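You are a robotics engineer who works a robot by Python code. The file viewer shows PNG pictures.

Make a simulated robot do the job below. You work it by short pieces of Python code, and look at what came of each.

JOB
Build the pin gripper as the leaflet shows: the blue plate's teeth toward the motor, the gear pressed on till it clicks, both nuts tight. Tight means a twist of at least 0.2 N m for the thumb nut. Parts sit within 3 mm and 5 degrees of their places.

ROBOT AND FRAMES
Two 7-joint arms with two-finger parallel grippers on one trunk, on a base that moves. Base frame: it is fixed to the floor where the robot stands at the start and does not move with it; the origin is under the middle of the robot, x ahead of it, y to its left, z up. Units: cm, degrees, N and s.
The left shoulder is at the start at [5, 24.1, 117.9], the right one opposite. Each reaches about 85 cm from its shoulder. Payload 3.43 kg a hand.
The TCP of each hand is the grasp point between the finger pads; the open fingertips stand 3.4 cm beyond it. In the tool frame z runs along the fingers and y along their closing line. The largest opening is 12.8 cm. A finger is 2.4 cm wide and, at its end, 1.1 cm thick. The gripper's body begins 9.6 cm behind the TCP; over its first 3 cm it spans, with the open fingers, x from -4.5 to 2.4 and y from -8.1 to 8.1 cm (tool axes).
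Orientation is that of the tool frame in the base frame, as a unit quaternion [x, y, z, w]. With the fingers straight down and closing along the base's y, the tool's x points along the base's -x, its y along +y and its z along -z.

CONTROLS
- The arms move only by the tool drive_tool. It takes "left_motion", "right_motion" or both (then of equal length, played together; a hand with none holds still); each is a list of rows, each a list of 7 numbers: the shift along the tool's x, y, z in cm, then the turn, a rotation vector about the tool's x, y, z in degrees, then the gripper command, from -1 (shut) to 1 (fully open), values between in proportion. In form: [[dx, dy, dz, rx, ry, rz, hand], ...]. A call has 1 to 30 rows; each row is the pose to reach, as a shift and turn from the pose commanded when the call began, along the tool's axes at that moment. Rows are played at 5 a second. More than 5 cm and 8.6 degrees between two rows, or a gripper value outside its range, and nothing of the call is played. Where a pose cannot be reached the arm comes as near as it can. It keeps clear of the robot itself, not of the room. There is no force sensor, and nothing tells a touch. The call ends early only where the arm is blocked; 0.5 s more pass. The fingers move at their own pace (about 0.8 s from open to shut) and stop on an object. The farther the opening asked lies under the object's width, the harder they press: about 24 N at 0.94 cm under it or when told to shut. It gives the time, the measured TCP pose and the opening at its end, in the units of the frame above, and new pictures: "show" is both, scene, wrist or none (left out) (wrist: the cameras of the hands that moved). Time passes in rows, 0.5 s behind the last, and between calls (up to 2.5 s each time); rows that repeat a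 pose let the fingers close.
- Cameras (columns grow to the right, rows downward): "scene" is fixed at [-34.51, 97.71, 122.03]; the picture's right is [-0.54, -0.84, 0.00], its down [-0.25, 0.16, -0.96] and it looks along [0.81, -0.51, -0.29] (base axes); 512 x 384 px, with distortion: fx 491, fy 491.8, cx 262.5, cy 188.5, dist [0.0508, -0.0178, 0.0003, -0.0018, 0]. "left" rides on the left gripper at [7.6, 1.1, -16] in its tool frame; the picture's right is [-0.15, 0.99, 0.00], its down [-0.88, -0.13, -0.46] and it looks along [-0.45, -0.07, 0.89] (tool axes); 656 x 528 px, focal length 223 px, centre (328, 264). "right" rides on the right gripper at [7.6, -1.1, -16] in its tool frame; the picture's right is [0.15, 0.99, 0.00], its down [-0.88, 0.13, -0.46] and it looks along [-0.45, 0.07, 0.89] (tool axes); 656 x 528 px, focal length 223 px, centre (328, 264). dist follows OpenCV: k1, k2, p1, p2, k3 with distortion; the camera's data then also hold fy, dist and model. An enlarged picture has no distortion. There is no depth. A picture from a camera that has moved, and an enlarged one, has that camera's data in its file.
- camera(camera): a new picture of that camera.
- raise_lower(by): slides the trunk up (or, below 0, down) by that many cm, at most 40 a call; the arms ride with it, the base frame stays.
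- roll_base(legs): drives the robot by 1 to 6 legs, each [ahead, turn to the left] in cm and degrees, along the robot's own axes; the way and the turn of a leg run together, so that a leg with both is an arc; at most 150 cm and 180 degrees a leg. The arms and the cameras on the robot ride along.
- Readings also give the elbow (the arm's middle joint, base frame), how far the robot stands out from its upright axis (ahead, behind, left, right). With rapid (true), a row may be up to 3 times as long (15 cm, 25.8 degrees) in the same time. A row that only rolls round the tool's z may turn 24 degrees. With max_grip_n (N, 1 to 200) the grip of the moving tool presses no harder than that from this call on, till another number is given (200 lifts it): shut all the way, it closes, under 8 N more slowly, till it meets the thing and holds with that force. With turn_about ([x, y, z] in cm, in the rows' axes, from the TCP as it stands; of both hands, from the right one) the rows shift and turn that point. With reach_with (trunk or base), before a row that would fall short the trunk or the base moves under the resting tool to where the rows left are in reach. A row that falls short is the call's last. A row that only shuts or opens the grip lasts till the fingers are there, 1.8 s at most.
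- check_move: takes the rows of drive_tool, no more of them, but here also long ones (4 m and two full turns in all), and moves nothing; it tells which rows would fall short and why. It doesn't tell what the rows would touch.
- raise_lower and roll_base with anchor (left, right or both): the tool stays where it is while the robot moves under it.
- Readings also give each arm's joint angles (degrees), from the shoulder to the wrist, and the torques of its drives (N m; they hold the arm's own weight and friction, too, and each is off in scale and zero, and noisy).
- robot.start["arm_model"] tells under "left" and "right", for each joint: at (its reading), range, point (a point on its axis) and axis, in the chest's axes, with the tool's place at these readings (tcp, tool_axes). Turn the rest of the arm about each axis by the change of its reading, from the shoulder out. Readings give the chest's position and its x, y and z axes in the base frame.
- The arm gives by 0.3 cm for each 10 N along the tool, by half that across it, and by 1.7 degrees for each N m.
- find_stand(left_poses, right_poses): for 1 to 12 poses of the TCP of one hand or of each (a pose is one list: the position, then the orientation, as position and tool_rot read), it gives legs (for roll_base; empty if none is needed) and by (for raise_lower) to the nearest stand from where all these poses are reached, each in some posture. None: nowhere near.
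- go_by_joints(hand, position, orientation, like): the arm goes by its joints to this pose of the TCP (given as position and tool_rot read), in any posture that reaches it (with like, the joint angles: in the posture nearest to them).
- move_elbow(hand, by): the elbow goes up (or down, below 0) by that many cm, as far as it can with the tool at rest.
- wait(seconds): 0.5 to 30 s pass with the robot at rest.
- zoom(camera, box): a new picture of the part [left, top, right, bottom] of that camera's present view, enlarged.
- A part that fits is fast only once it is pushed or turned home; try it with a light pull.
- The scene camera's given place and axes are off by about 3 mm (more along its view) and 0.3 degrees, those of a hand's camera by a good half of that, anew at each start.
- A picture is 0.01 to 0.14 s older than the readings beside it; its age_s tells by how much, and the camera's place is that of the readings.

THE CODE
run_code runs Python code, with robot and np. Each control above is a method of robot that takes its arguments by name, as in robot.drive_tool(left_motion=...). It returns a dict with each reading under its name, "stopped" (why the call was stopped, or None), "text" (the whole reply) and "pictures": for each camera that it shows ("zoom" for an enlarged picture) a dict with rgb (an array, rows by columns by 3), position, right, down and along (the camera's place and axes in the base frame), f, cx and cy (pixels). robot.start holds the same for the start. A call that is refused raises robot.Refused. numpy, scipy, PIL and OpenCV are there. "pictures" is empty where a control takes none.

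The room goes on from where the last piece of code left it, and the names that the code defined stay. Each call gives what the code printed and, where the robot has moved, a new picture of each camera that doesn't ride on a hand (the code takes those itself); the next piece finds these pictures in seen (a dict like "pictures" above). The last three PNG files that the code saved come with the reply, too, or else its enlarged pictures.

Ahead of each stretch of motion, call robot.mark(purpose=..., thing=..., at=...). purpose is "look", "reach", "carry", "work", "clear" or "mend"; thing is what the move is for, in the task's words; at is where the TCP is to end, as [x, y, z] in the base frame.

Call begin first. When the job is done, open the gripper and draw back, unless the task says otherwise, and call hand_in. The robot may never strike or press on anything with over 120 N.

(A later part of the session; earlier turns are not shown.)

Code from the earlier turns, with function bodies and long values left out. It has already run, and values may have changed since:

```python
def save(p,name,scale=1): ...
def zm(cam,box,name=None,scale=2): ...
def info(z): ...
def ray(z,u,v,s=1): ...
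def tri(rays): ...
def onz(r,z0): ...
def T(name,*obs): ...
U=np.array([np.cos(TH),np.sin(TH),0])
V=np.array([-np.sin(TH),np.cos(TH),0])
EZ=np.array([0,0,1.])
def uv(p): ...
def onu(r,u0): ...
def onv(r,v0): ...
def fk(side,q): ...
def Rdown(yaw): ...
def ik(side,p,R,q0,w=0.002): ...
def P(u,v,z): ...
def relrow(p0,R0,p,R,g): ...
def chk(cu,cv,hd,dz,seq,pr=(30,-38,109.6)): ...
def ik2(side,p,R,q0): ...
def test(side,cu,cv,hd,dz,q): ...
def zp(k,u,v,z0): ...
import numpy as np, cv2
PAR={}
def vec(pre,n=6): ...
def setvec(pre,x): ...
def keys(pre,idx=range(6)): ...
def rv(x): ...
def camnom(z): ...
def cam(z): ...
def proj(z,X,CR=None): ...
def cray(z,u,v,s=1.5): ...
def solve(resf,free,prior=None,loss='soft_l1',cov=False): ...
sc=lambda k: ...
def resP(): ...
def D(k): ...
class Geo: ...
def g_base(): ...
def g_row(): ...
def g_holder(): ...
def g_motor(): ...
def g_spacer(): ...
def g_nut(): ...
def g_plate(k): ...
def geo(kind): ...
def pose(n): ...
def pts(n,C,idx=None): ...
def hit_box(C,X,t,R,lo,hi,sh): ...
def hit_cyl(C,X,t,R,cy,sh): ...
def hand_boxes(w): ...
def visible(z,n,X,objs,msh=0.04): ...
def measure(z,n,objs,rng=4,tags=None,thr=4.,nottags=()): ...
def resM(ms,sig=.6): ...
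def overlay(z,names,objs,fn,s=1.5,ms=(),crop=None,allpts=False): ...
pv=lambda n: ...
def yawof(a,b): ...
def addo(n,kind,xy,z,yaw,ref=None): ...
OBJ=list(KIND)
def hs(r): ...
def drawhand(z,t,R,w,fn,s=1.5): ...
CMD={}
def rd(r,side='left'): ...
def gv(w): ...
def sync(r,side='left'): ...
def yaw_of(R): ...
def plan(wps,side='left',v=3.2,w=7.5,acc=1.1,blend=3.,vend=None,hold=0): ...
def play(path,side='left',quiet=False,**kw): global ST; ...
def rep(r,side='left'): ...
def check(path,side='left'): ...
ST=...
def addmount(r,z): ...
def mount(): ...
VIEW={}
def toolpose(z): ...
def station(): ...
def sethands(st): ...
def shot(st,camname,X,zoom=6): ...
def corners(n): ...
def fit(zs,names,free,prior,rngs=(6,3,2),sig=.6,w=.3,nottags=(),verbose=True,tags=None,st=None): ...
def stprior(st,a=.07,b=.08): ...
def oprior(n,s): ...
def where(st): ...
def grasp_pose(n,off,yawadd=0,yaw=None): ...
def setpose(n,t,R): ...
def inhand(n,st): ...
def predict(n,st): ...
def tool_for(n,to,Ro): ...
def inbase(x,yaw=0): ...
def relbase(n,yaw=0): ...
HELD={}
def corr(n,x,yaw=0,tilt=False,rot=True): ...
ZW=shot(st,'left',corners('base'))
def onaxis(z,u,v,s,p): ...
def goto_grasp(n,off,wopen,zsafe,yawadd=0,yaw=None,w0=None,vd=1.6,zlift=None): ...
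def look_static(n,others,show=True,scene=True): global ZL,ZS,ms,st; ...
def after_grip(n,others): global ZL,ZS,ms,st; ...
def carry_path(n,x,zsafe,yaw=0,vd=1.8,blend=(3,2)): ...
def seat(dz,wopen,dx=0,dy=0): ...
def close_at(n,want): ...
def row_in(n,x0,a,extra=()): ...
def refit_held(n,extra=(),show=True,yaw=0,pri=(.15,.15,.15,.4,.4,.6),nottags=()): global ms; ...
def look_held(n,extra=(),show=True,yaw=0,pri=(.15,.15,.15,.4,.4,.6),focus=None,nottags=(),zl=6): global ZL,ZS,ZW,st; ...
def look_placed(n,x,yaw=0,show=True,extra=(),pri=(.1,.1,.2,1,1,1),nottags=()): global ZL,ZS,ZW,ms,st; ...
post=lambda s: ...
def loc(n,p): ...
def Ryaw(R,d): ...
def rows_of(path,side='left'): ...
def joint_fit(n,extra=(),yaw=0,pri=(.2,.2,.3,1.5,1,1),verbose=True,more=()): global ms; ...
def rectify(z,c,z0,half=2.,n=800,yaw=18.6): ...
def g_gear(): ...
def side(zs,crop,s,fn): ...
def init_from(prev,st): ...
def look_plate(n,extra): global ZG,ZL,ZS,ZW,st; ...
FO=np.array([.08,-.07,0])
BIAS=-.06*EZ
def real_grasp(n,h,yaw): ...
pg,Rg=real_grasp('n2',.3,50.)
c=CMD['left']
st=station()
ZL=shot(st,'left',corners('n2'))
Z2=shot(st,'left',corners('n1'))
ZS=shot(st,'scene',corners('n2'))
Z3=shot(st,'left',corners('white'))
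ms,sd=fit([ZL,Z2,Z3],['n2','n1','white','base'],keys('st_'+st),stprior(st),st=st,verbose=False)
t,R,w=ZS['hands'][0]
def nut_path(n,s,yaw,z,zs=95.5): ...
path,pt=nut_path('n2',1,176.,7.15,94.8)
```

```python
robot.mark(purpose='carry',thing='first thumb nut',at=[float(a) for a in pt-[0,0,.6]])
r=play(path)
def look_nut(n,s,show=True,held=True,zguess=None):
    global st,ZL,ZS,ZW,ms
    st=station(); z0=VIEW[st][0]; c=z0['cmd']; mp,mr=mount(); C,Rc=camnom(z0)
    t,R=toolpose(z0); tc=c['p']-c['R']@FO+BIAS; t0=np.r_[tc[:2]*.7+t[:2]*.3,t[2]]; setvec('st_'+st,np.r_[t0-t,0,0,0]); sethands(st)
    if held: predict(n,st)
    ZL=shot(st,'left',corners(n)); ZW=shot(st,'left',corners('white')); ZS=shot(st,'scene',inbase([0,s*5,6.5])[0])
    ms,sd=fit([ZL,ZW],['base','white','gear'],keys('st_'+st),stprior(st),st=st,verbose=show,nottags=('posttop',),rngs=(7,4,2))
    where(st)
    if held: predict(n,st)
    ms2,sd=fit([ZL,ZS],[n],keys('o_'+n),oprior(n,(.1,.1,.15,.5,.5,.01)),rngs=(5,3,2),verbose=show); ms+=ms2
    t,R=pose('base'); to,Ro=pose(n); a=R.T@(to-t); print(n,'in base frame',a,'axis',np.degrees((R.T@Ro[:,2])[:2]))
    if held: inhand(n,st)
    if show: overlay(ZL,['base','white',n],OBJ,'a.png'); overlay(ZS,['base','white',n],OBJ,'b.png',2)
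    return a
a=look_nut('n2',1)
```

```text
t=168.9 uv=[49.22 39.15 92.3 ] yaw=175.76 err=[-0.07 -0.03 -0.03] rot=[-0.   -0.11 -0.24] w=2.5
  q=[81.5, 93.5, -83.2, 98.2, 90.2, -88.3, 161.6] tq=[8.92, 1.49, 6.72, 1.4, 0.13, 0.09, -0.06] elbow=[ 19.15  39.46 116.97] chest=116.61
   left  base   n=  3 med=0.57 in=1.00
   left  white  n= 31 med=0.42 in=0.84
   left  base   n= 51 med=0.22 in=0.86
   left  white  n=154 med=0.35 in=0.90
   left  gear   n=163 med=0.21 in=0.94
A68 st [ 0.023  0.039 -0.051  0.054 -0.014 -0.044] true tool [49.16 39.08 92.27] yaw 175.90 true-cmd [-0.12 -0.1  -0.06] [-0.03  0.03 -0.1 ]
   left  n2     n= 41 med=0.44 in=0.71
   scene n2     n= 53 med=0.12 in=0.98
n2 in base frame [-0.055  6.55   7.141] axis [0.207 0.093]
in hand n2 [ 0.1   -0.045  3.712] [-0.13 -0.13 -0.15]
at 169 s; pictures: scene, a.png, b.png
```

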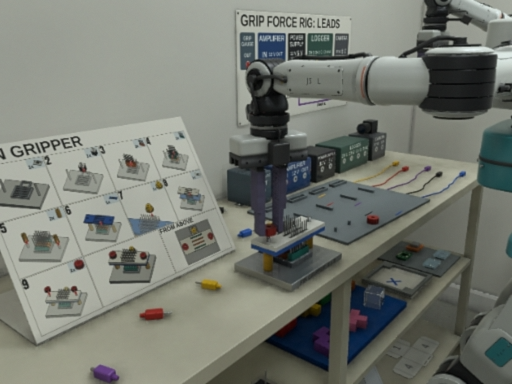

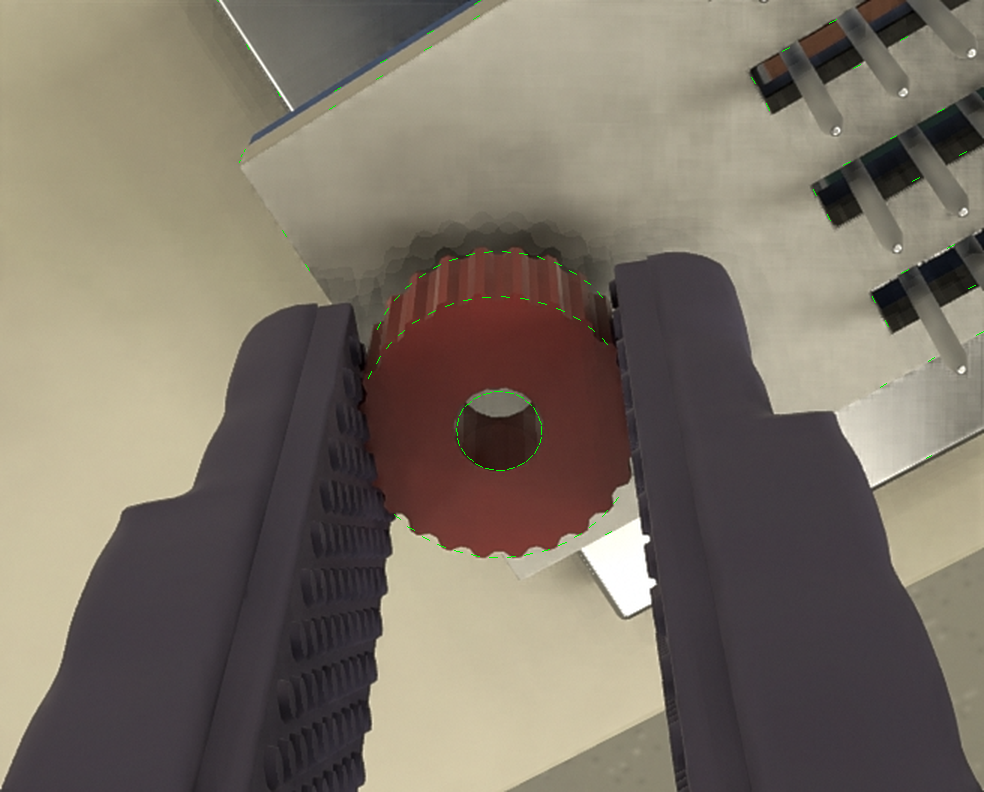

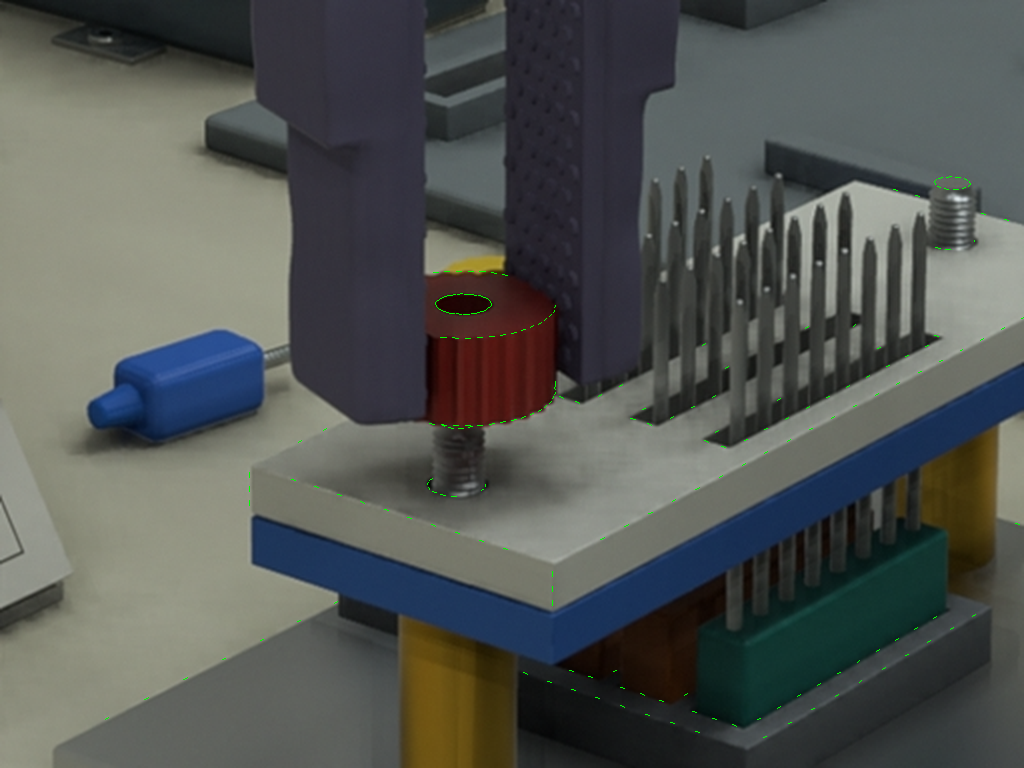

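```python
p1,R1_=corr('n2',[0,6.6,6.25],rot=False); c=CMD['left']['p']
play([(np.r_[p1[:2],c[2]-.25],R1_,-1),(np.r_[p1[:2],c[2]-.6],R1_,-1),(p1,R1_,-1)])
a=look_nut('n2',1)
```

```text
t=169.7 uv=[49.41 39.12 91.9 ] yaw=175.76 err=[ 0.07 -0.11  0.46] rot=[ 0.11 -0.23 -0.24] w=2.5
  q=[80.9, 93.1, -83.6, 97.6, 90.1, -87.2, 161.4] tq=[4.43, 1.19, 3.71, 0.97, 0.01, 0.46, -0.13] elbow=[ 19.37  39.45 116.36] chest=116.59
   left  base   n=  4 med=0.25 in=1.00
   left  white  n= 30 med=0.43 in=0.87
   left  base   n= 51 med=0.19 in=0.92
   left  white  n=150 med=0.28 in=0.97
   left  gear   n=164 med=0.19 in=0.97
A69 st [-0.091  0.012 -0.056  0.031  0.048  0.005] true tool [49.37 39.1  91.81] yaw 175.87 true-cmd [ 0.03 -0.13  0.37] [ 0.09 -0.05 -0.13]
   left  n2     n= 47 med=0.67 in=0.60
   scene n2     n= 52 med=0.24 in=0.98
n2 in base frame [0.16  6.577 6.668] axis [ 0.023 -0.005]
in hand n2 [ 0.1   -0.048  3.724] [-0.1  -0.07 -0.15]
at 170 s; pictures: scene, a.png, b.png
```

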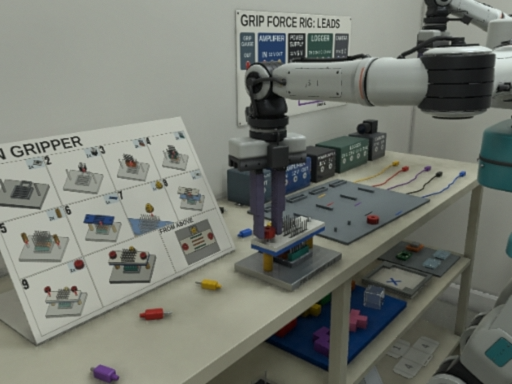

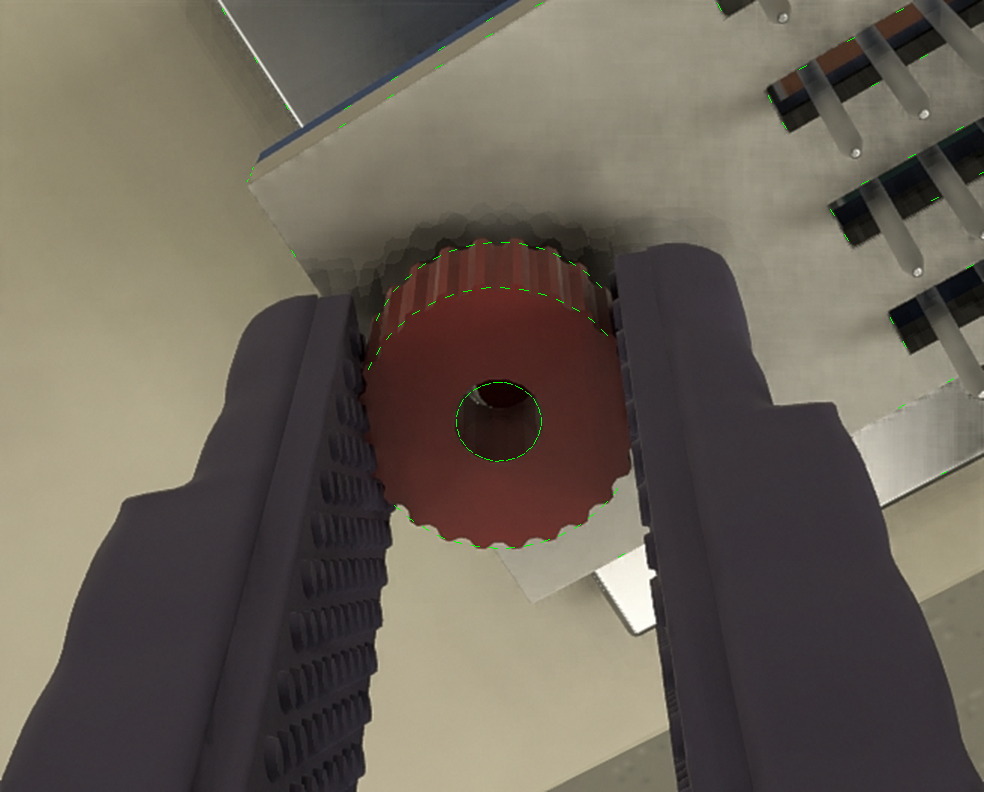

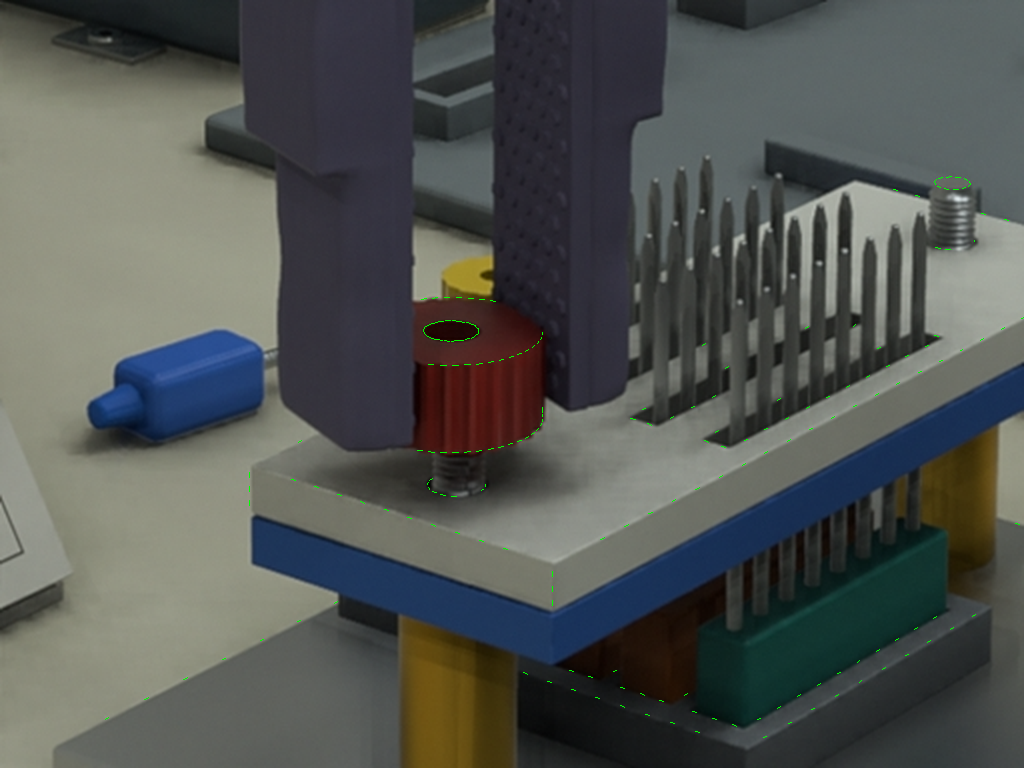

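```python
c=CMD['left']; p=c['p'].copy(); R_=c['R']; PN=p-.13*U+.01*V
play([(p-.04*U+[0,0,.3],R_,-1),(PN+[0,0,.36],R_,-1),(PN+[0,0,.36],R_,-1),(PN+[0,0,.1],R_,-1)])
a=look_nut('n2',1)
```

```text
t=170.8 uv=[49.26 39.31 91.58] yaw=175.76 err=[0.05 0.07 0.04] rot=[-0.   -0.11 -0.24] w=2.46
  q=[80.5, 93.5, -83.8, 97.9, 90.1, -86.7, 161.3] tq=[8.1, 1.17, 6.15, 1.24, 0.03, -0.07, -0.03] elbow=[ 19.25  39.32 117.02] chest=116.6
   left  base   n=  3 med=0.51 in=1.00
   left  white  n= 29 med=0.42 in=0.86
   left  base   n= 49 med=0.16 in=0.84
   left  white  n=147 med=0.31 in=0.90
   left  gear   n=163 med=0.18 in=0.94
A70 st [ 0.019 -0.164 -0.005 -0.043 -0.026  0.014] true tool [49.16 39.18 91.5 ] yaw 175.88 true-cmd [-0.05 -0.06 -0.04] [-0.1   0.05 -0.12]
   left  n2     n= 42 med=0.99 in=0.50
   scene n2     n= 53 med=0.19 in=1.00
n2 in base frame [-0.053  6.63   6.388] axis [0.331 0.004]
in hand n2 [ 0.109 -0.034  3.694] [-0.03 -0.26 -0.15]
at 171 s; pictures: scene, a.png, b.png
```

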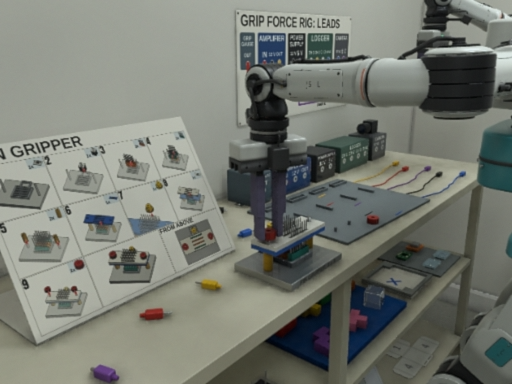

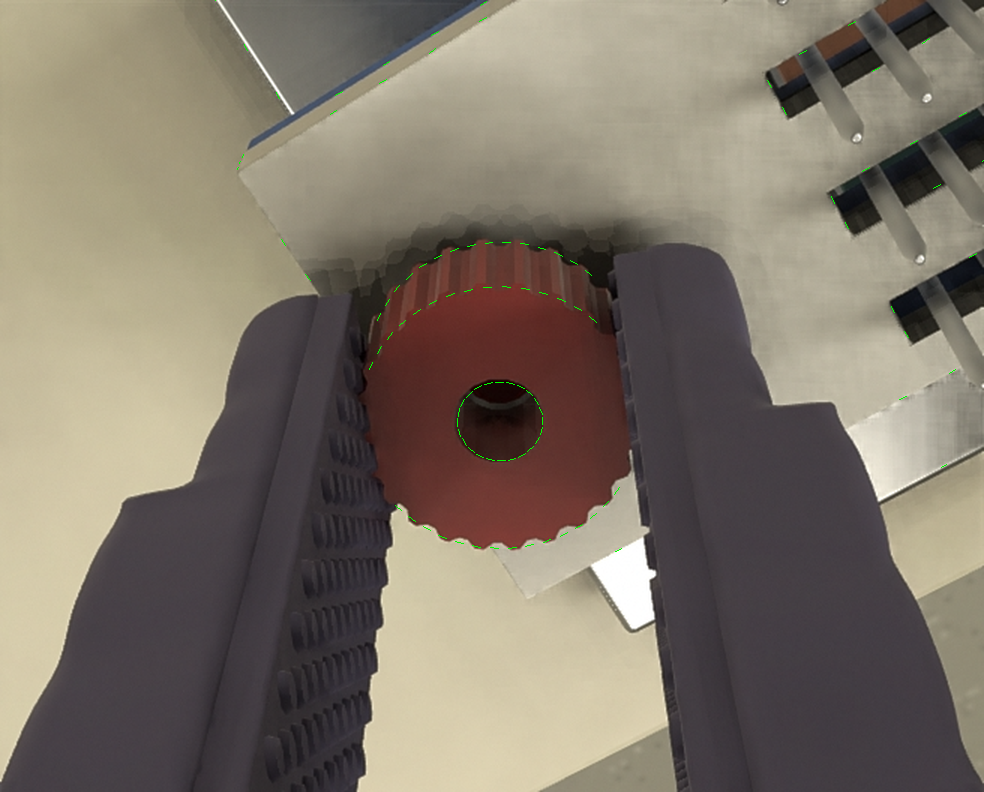

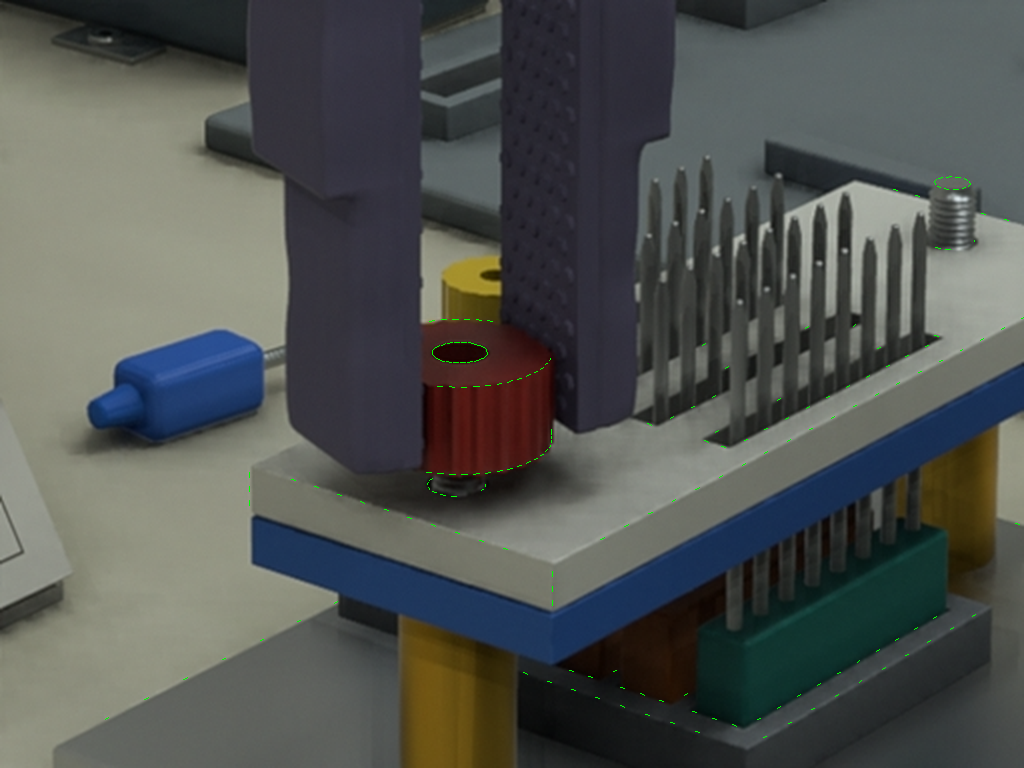

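```python
c=CMD['left']; p=c['p']+.02*U-.01*V; R_=c['R']
play([(p-[0,0,.15],R_,-1),(p-[0,0,.3],R_,-1)])
a=look_nut('n2',1)
```

```text
t=171.5 uv=[49.27 39.16 91.34] yaw=175.76 err=[ 0.04 -0.07  0.1 ] rot=[-0.01 -0.23 -0.24] w=2.45
  q=[80.3, 93.4, -83.9, 97.8, 90.1, -86.2, 161.3] tq=[6.53, 0.74, 5.47, 1.09, 0.08, -0.07, -0.07] elbow=[ 19.25  39.32 117.02] chest=116.61
   left  base   n=  3 med=0.07 in=1.00
   left  white  n= 29 med=0.47 in=0.86
   left  base   n= 51 med=0.34 in=0.90
   left  white  n=148 med=0.41 in=0.88
   left  gear   n=164 med=0.21 in=0.95
A71 st [-0.173 -0.055 -0.099 -0.027  0.073 -0.149] true tool [49.17 39.14 91.29] yaw 175.86 true-cmd [-0.06 -0.08  0.05] [ 0.03 -0.08 -0.14]
   left  n2     n= 38 med=0.53 in=0.76
   scene n2     n= 49 med=0.31 in=0.92
n2 in base frame [-0.035  6.622  6.137] axis [ 0.18  -0.061]
in hand n2 [ 0.097 -0.049  3.738] [-0.04 -0.26 -0.15]
at 171 s; pictures: scene, a.png, b.png
```

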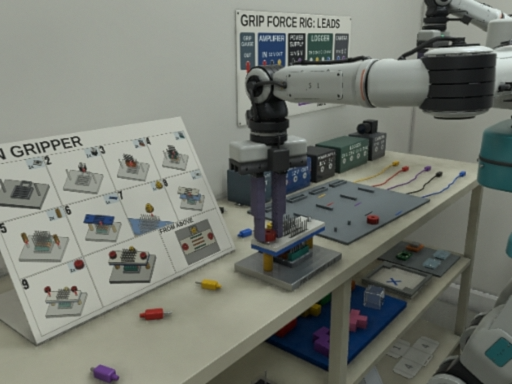

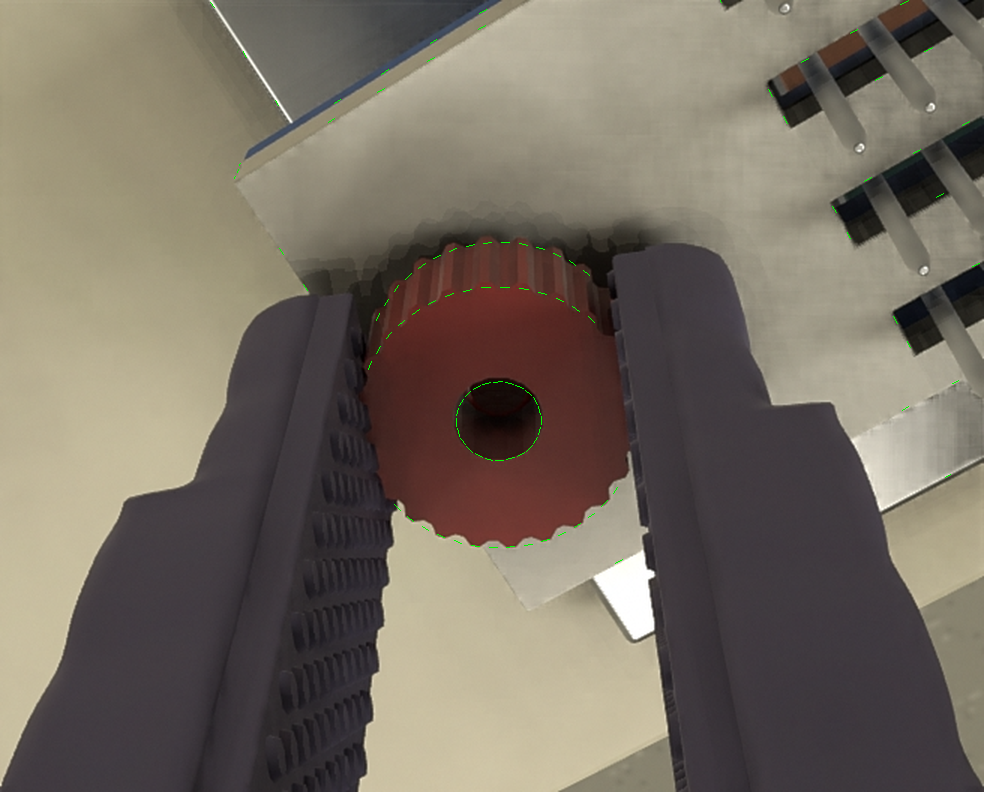

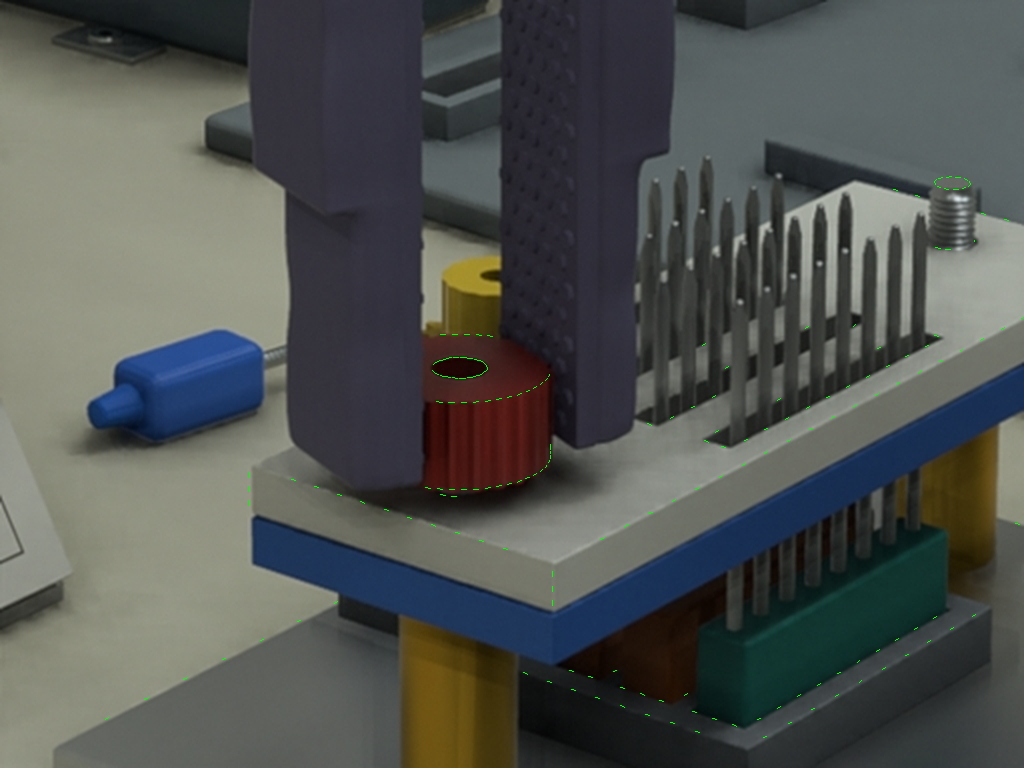

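```python
def roll(deg,dz=0,g=-1,step=21.,hold=1,dxy=None):
    """turn about the tool's z (positive = clockwise from above); an optional first small shift"""
    c=CMD['left']; p=c['p']+[0,0,dz]+(0 if dxy is None else dxy); out=[]
    sg=np.sign(deg); A=abs(deg); a0=min(7.,A)
    out.append((p,c['R']@rv([0,0,sg*a0]),g)); rest=A-a0
    if rest>0:
        for n in range(1,40):
            w=np.minimum(np.minimum(14+7*np.arange(n),7+7*np.arange(n)[::-1]),step)
            if w.sum()>=rest: break
        for a in a0+np.cumsum(w)*rest/w.sum(): out.append((p,c['R']@rv([0,0,sg*a]),g))
    return out+[out[-1]]*hold
robot.mark(purpose='work',thing='first thumb nut, screwed down',at=[float(a) for a in CMD['left']['p']-[0,0,.45]])
path=roll(160,dz=-.08); print(np.round(np.array(rows_of(path))[:,[2,5]].T,2)); check(path)
r=play(path)
a=look_nut('n2',1)
```

```text
[[  0.08   0.08   0.08   0.08   0.08   0.08   0.08   0.08   0.08   0.08   0.08]
 [  7.    20.3   40.26  60.22  80.17 100.13 120.09 140.04 153.35 160.   160.  ]]
11 rows; every row is in reach
t=173.8 uv=[49.26 39.22 91.32] yaw=15.87 err=[ 0.03 -0.01  0.16] rot=[-0.1  -0.13 -0.13] w=2.43
  q=[72.7, 93.5, -76.8, 97.8, 90.6, -85.6, 1.3] tq=[6.23, 3.39, 5.36, 1.53, 0.02, -0.76, -0.05] elbow=[ 18.97  39.19 117.21] chest=116.6
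   left  base   n= 11 med=0.06 in=0.91
   left  white  n= 31 med=0.56 in=0.81
   left  base   n= 41 med=0.22 in=1.00
   left  white  n=114 med=0.47 in=0.89
   left  gear   n= 18 med=0.50 in=1.00
A72 st [ 0.018  0.048 -0.099 -0.008  0.024  0.13 ] true tool [49.47 39.19 91.22] yaw 16.00 true-cmd [ 0.24 -0.04  0.06] [-0.01 -0.21  0.  ]
   left  n2     n= 43 med=0.54 in=0.74
   scene n2     n= 40 med=0.42 in=0.88
n2 in base frame [-0.01   6.608  6.074] axis [-0.231  0.007]
in hand n2 [ 0.167 -0.052  3.727] [-0.07 -0.03 -0.15]
at 174 s; pictures: scene, a.png, b.png
```

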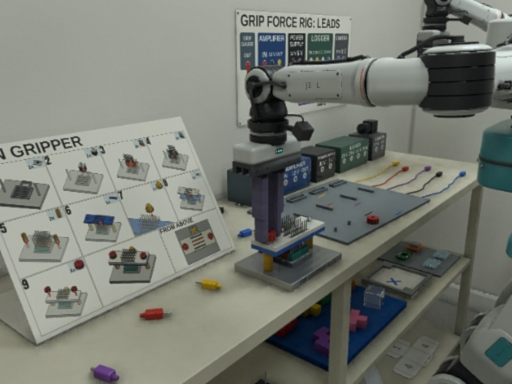

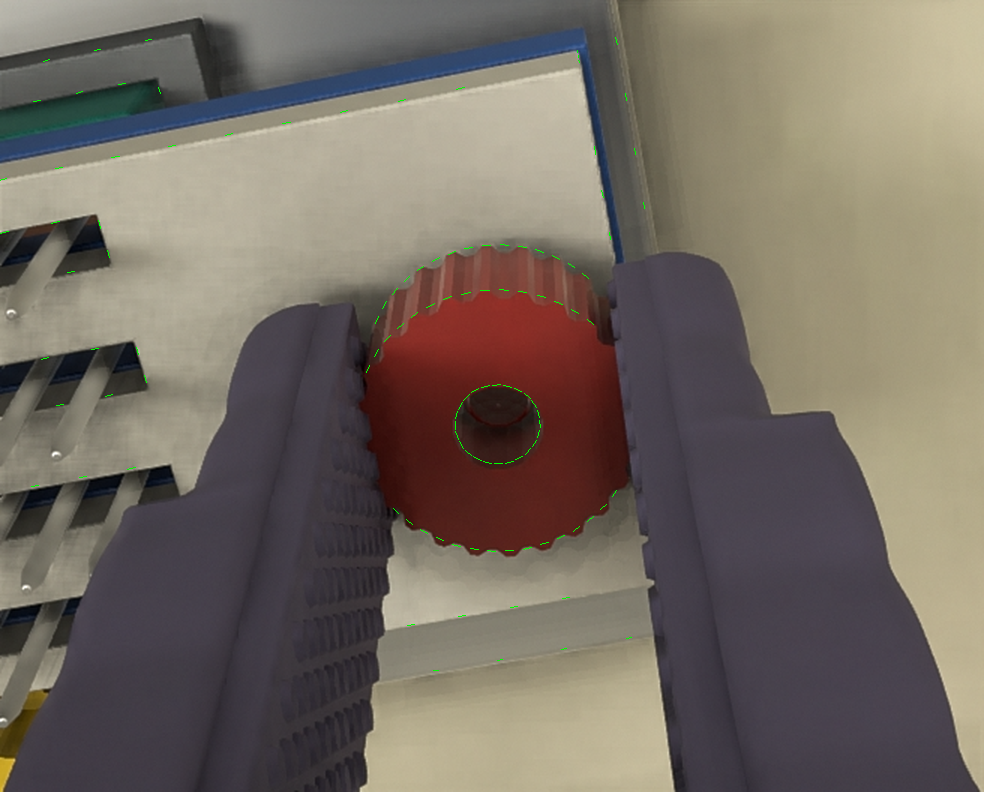

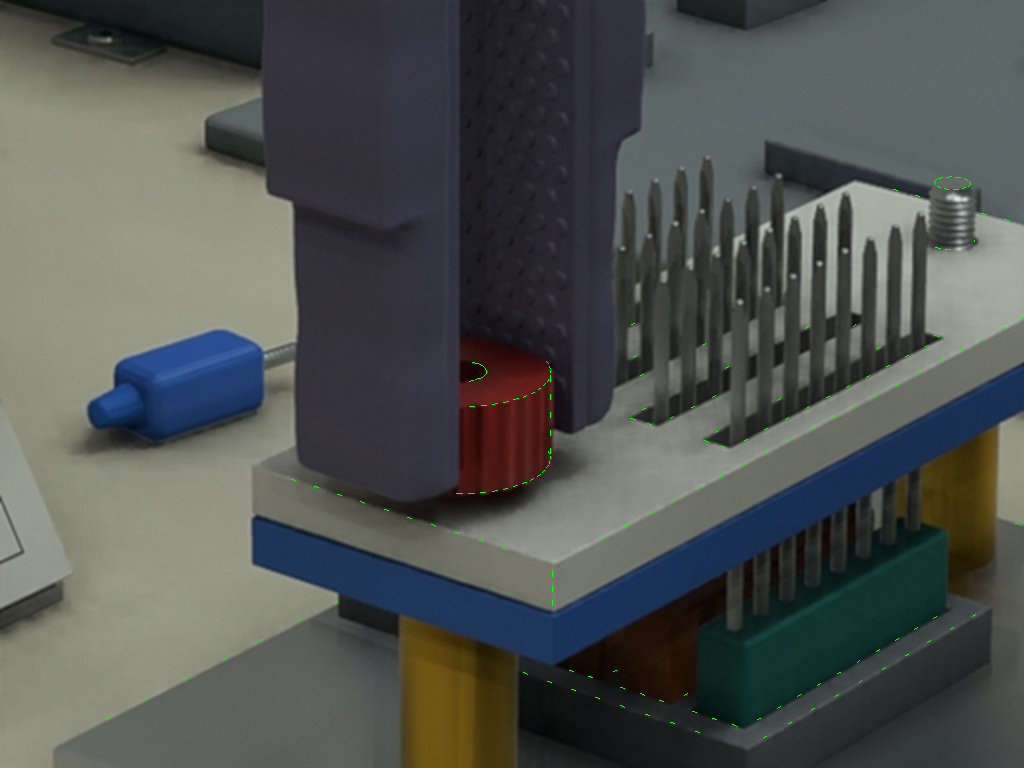

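```python
def topost(s): 
    d=inbase([0,s*6.6,0])[0]-CMD['left']['p']; d[2]=0; return d
path=roll(166,dz=-.03,dxy=topost(1)+.02*V,step=23.5,hold=0); r=play(path)
a=look_nut('n2',1,show=False); print([k for k in robot.camera(camera='scene') if 'torq' in k])
overlay(ZS,['base','white','n2'],OBJ,'b.png',2)
```

```text
t=176.1 uv=[49.39 39.07 91.18] yaw=-150.20 err=[ 0.07 -0.08  0.05] rot=[ 0.05  0.25 -0.2 ] w=2.43
  q=[65.8, 93.3, -70.4, 97.7, 90.7, -85.5, -164.7] tq=[6.8, 3.82, 5.53, 0.87, -0.15, 0.77, -0.08] elbow=[ 19.56  39.38 117.03] chest=116.61
A73 st [-0.007  0.017 -0.066  0.031  0.05   0.167] true tool [49.24 39.07 91.17] yaw -149.96 true-cmd [-0.08 -0.08  0.03] [0.03 0.18 0.04]
n2 in base frame [0.042 6.617 5.97 ] axis [0.08  0.022]
in hand n2 [ 0.149 -0.047  3.778] [-0.13  0.06 -0.15]
[]
at 176 s; pictures: scene, b.png
```

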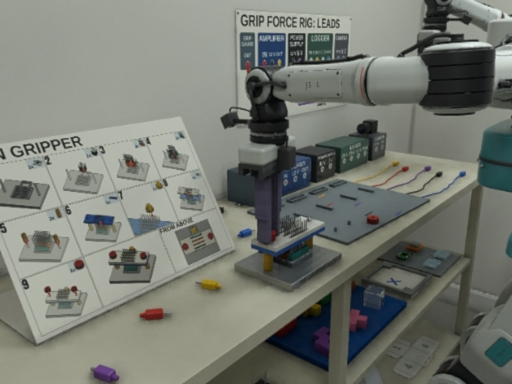

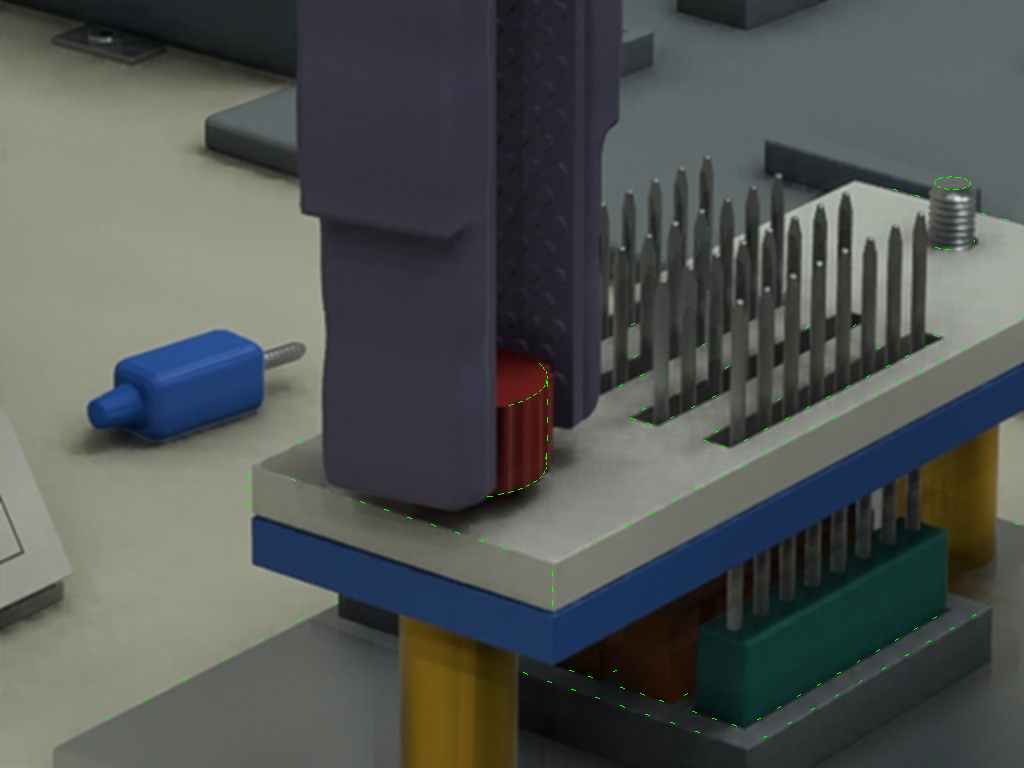

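```python
def rewind(deg,w=3.7):
    c=CMD['left']; return [(c['p'],c['R'],gv(w))]+roll(-deg,g=gv(w),step=23.7,hold=0)
def nut_height(n,s,show=True):
    global ZS
    t,R=rd(ST); hands=[(t,R,ST['left_gripper_width'])]
    ZS=shot(st,'scene',inbase([0,s*5,6.5])[0]); VIEW[st].pop(); ZS['hands']=hands
    z=(pose(n)[0]-pose('base')[0])[2]; setpose(n,*inbase([0,s*6.6,z]))
    ms,sd=fit([ZS],[n],keys('o_'+n,[0,1,2]),oprior(n,(.01,.01,.2,0,0,0)),rngs=(5,3,2),verbose=False)
    z=(pose(n)[0]-pose('base')[0])[2]; print(n,'height %.3f'%z,'+-%.3f'%sd[f'o_{n}.2'],sum(len(m['idx']) for m in ms))
    if show: overlay(ZS,['base','white',n],OBJ,'b.png',2)
    return z
for s_ in('A71','A72','A73'):
    z=[z for z in VIEW[s_] if z['cam']=='scene'][0]; setpose('n2',*inbase([0,6.6,{'A71':6.14,'A72':6.07,'A73':6.0}[s_]]))
    fit([z],['n2'],keys('o_n2',[0,1,2]),oprior('n2',(.01,.01,.2,0,0,0)),rngs=(3,2),verbose=False); print(s_,(pose('n2')[0]-pose('base')[0])[2])
path=rewind(328); check(path); r=play(path)
nut_height('n2',1)
```

```text
A71 6.122171365946315
A72 6.066067767266375
A73 6.00934634826389
18 rows; every row is in reach
t=180.3 uv=[49.39 39.19 91.19] yaw=178.17 err=[0.07 0.04 0.06] rot=[-0.12 -0.11  0.17] w=3.64
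  q=[63.5, 93.5, -68.3, 97.6, 91.1, -85.0, 163.3] tq=[8.08, 4.33, 6.16, 1.16, 0.07, 0.22, 0.0] elbow=[ 19.31  39.24 117.27] chest=116.61
n2 height 6.010 +-0.010 79
at 180 s; pictures: scene, b.png
```

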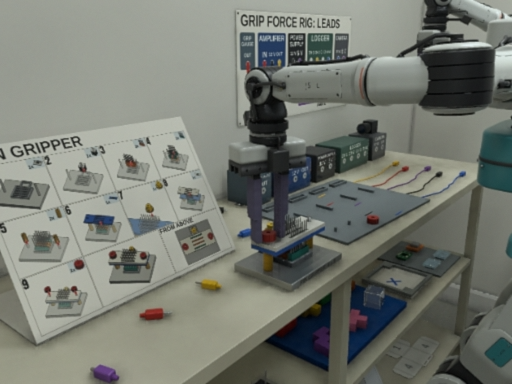

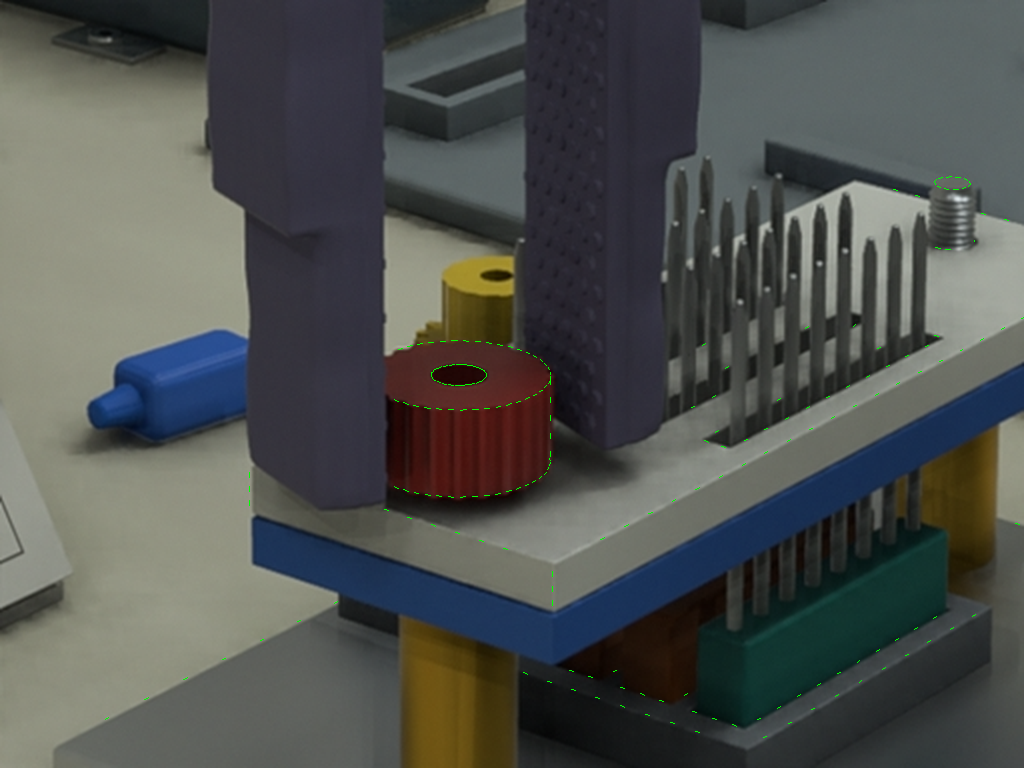

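```python
import inspect
c=CMD['left']
robot.mark(purpose='work',thing='first thumb nut',at=[float(x) for x in c['p']+[0,0,-.1]])
path=[(c['p'],c['R'],-1.)]+roll(328,dz=-.09,step=23.5,hold=0)
print(len(path))
r=play(path)
r=play(rewind(328))
z=nut_height('n2',1)
```

```text
18
t=184.7 uv=[49.13 39.13 91.01] yaw=-149.98 err=[-0.19 -0.02 -0.03] rot=[-0.19 -0.17  0.02] w=2.57
  q=[53.0, 94.0, -58.8, 97.8, 91.8, -83.8, -164.6] tq=[8.13, 5.68, 6.65, 1.01, 0.08, 0.12, -0.07] elbow=[ 19.17  39.56 117.75] chest=116.61
t=189.1 uv=[49.4  39.13 91.14] yaw=178.28 err=[ 0.08 -0.02  0.1 ] rot=[-0.12 -0.11  0.28] w=3.66
  q=[44.5, 94.1, -50.5, 97.7, 92.3, -83.7, 163.8] tq=[8.26, 7.67, 6.42, 1.1, 0.17, 0.15, 0.0] elbow=[ 19.48  39.38 118.1 ] chest=116.61
n2 height 5.897 +-0.010 77
at 189 s; pictures: scene, b.png
```

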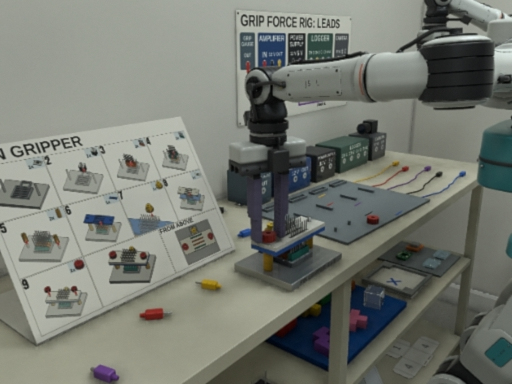

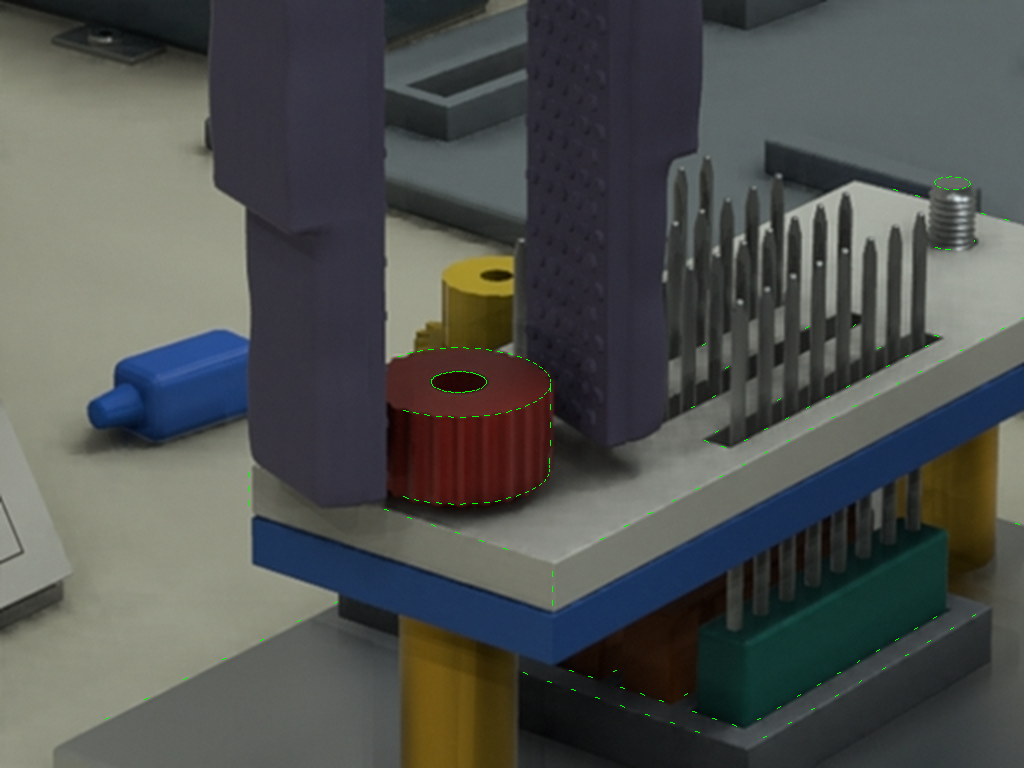

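```python
c=CMD['left']
path=[(c['p'],c['R'],-1.)]+roll(328,dz=-.1,step=23.5,hold=0)
r=play(path)
r=play(rewind(328))
z=nut_height('n2',1)
```

```text
t=193.5 uv=[49.28 39.24 90.94] yaw=-150.20 err=[-0.04  0.09 -0.  ] rot=[ 0.09 -0.33 -0.2 ] w=2.61
  q=[38.9, 94.9, -46.0, 97.9, 92.9, -82.2, -164.9] tq=[6.49, 7.51, 5.55, 1.41, 0.28, 0.1, -0.1] elbow=[ 19.25  39.14 118.48] chest=116.61
t=197.7 uv=[49.25 39.14 90.98] yaw=177.94 err=[-0.08 -0.01  0.04] rot=[ 0.12  0.23 -0.06] w=3.7
  q=[36.0, 94.9, -42.8, 97.9, 92.8, -83.0, 163.6] tq=[9.01, 7.72, 6.75, 0.93, 0.2, -0.02, -0.02] elbow=[ 19.25  39.32 118.02] chest=116.17
n2 height 5.783 +-0.010 80
at 198 s; pictures: scene, b.png
```

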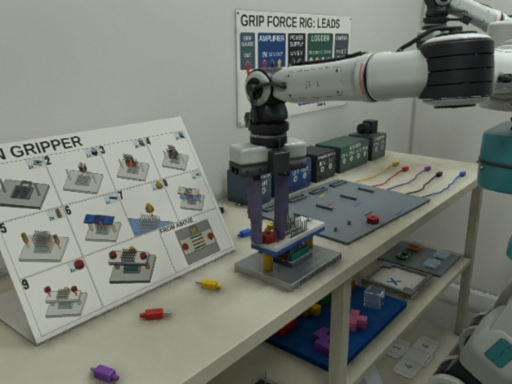

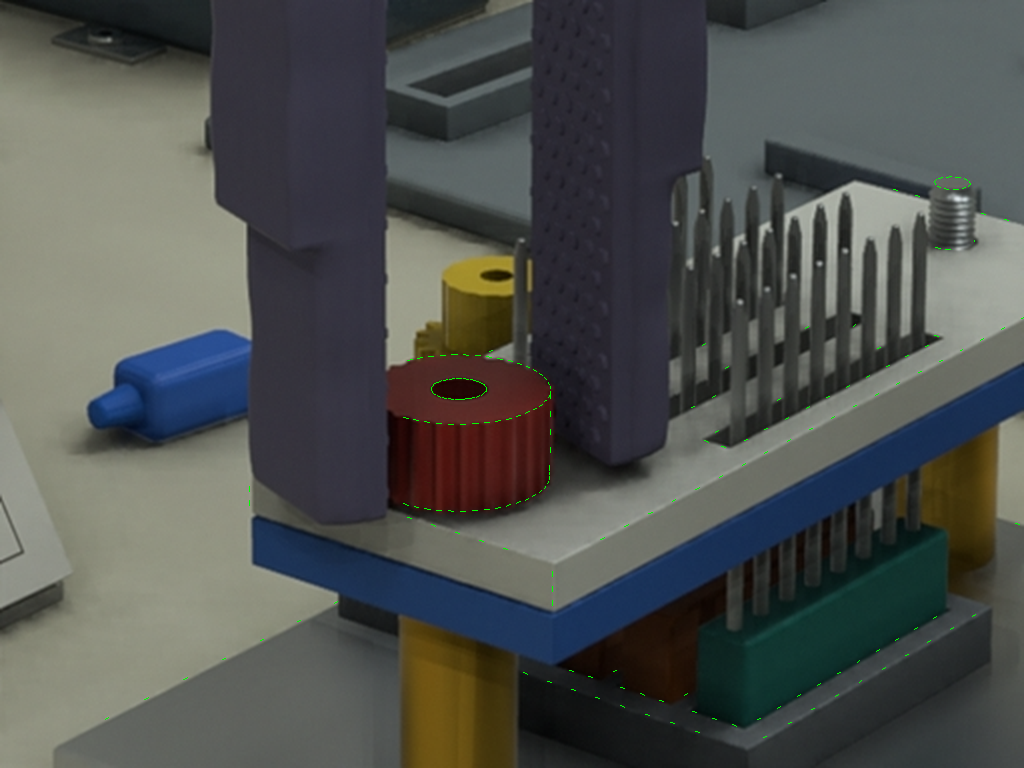

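```python
c=CMD['left']
path=[(c['p'],c['R'],-1.)]+roll(296,dz=-.08,step=23.5,hold=0)
r=play(path)
c=CMD['left']
path=[(c['p'],c['R'],gv(3.7))]+roll(-296,dz=.2,g=gv(3.7),step=23.7,hold=0)
r=play(path)
z=nut_height('n2',1)
```

```text
t=201.9 uv=[49.34 39.21 90.78] yaw=-118.15 err=[ 0.02  0.06 -0.08] rot=[-0.16  0.04 -0.15] w=2.51
  q=[33.5, 95.0, -40.7, 97.5, 93.3, -82.6, -132.8] tq=[9.16, 8.34, 7.29, 0.74, -0.31, 0.57, -0.09] elbow=[ 19.46  39.3  118.25] chest=116.17
t=205.8 uv=[49.31 39.2  91.13] yaw=177.94 err=[-0.01  0.05  0.07] rot=[ 0.23  0.23 -0.06] w=3.73
  q=[33.7, 95.2, -40.5, 97.9, 93.2, -83.0, 163.5] tq=[9.61, 8.13, 6.68, 1.03, 0.14, 0.02, 0.01] elbow=[ 19.38  39.31 118.07] chest=116.08
n2 height 5.679 +-0.010 80
at 206 s; pictures: scene, b.png
```

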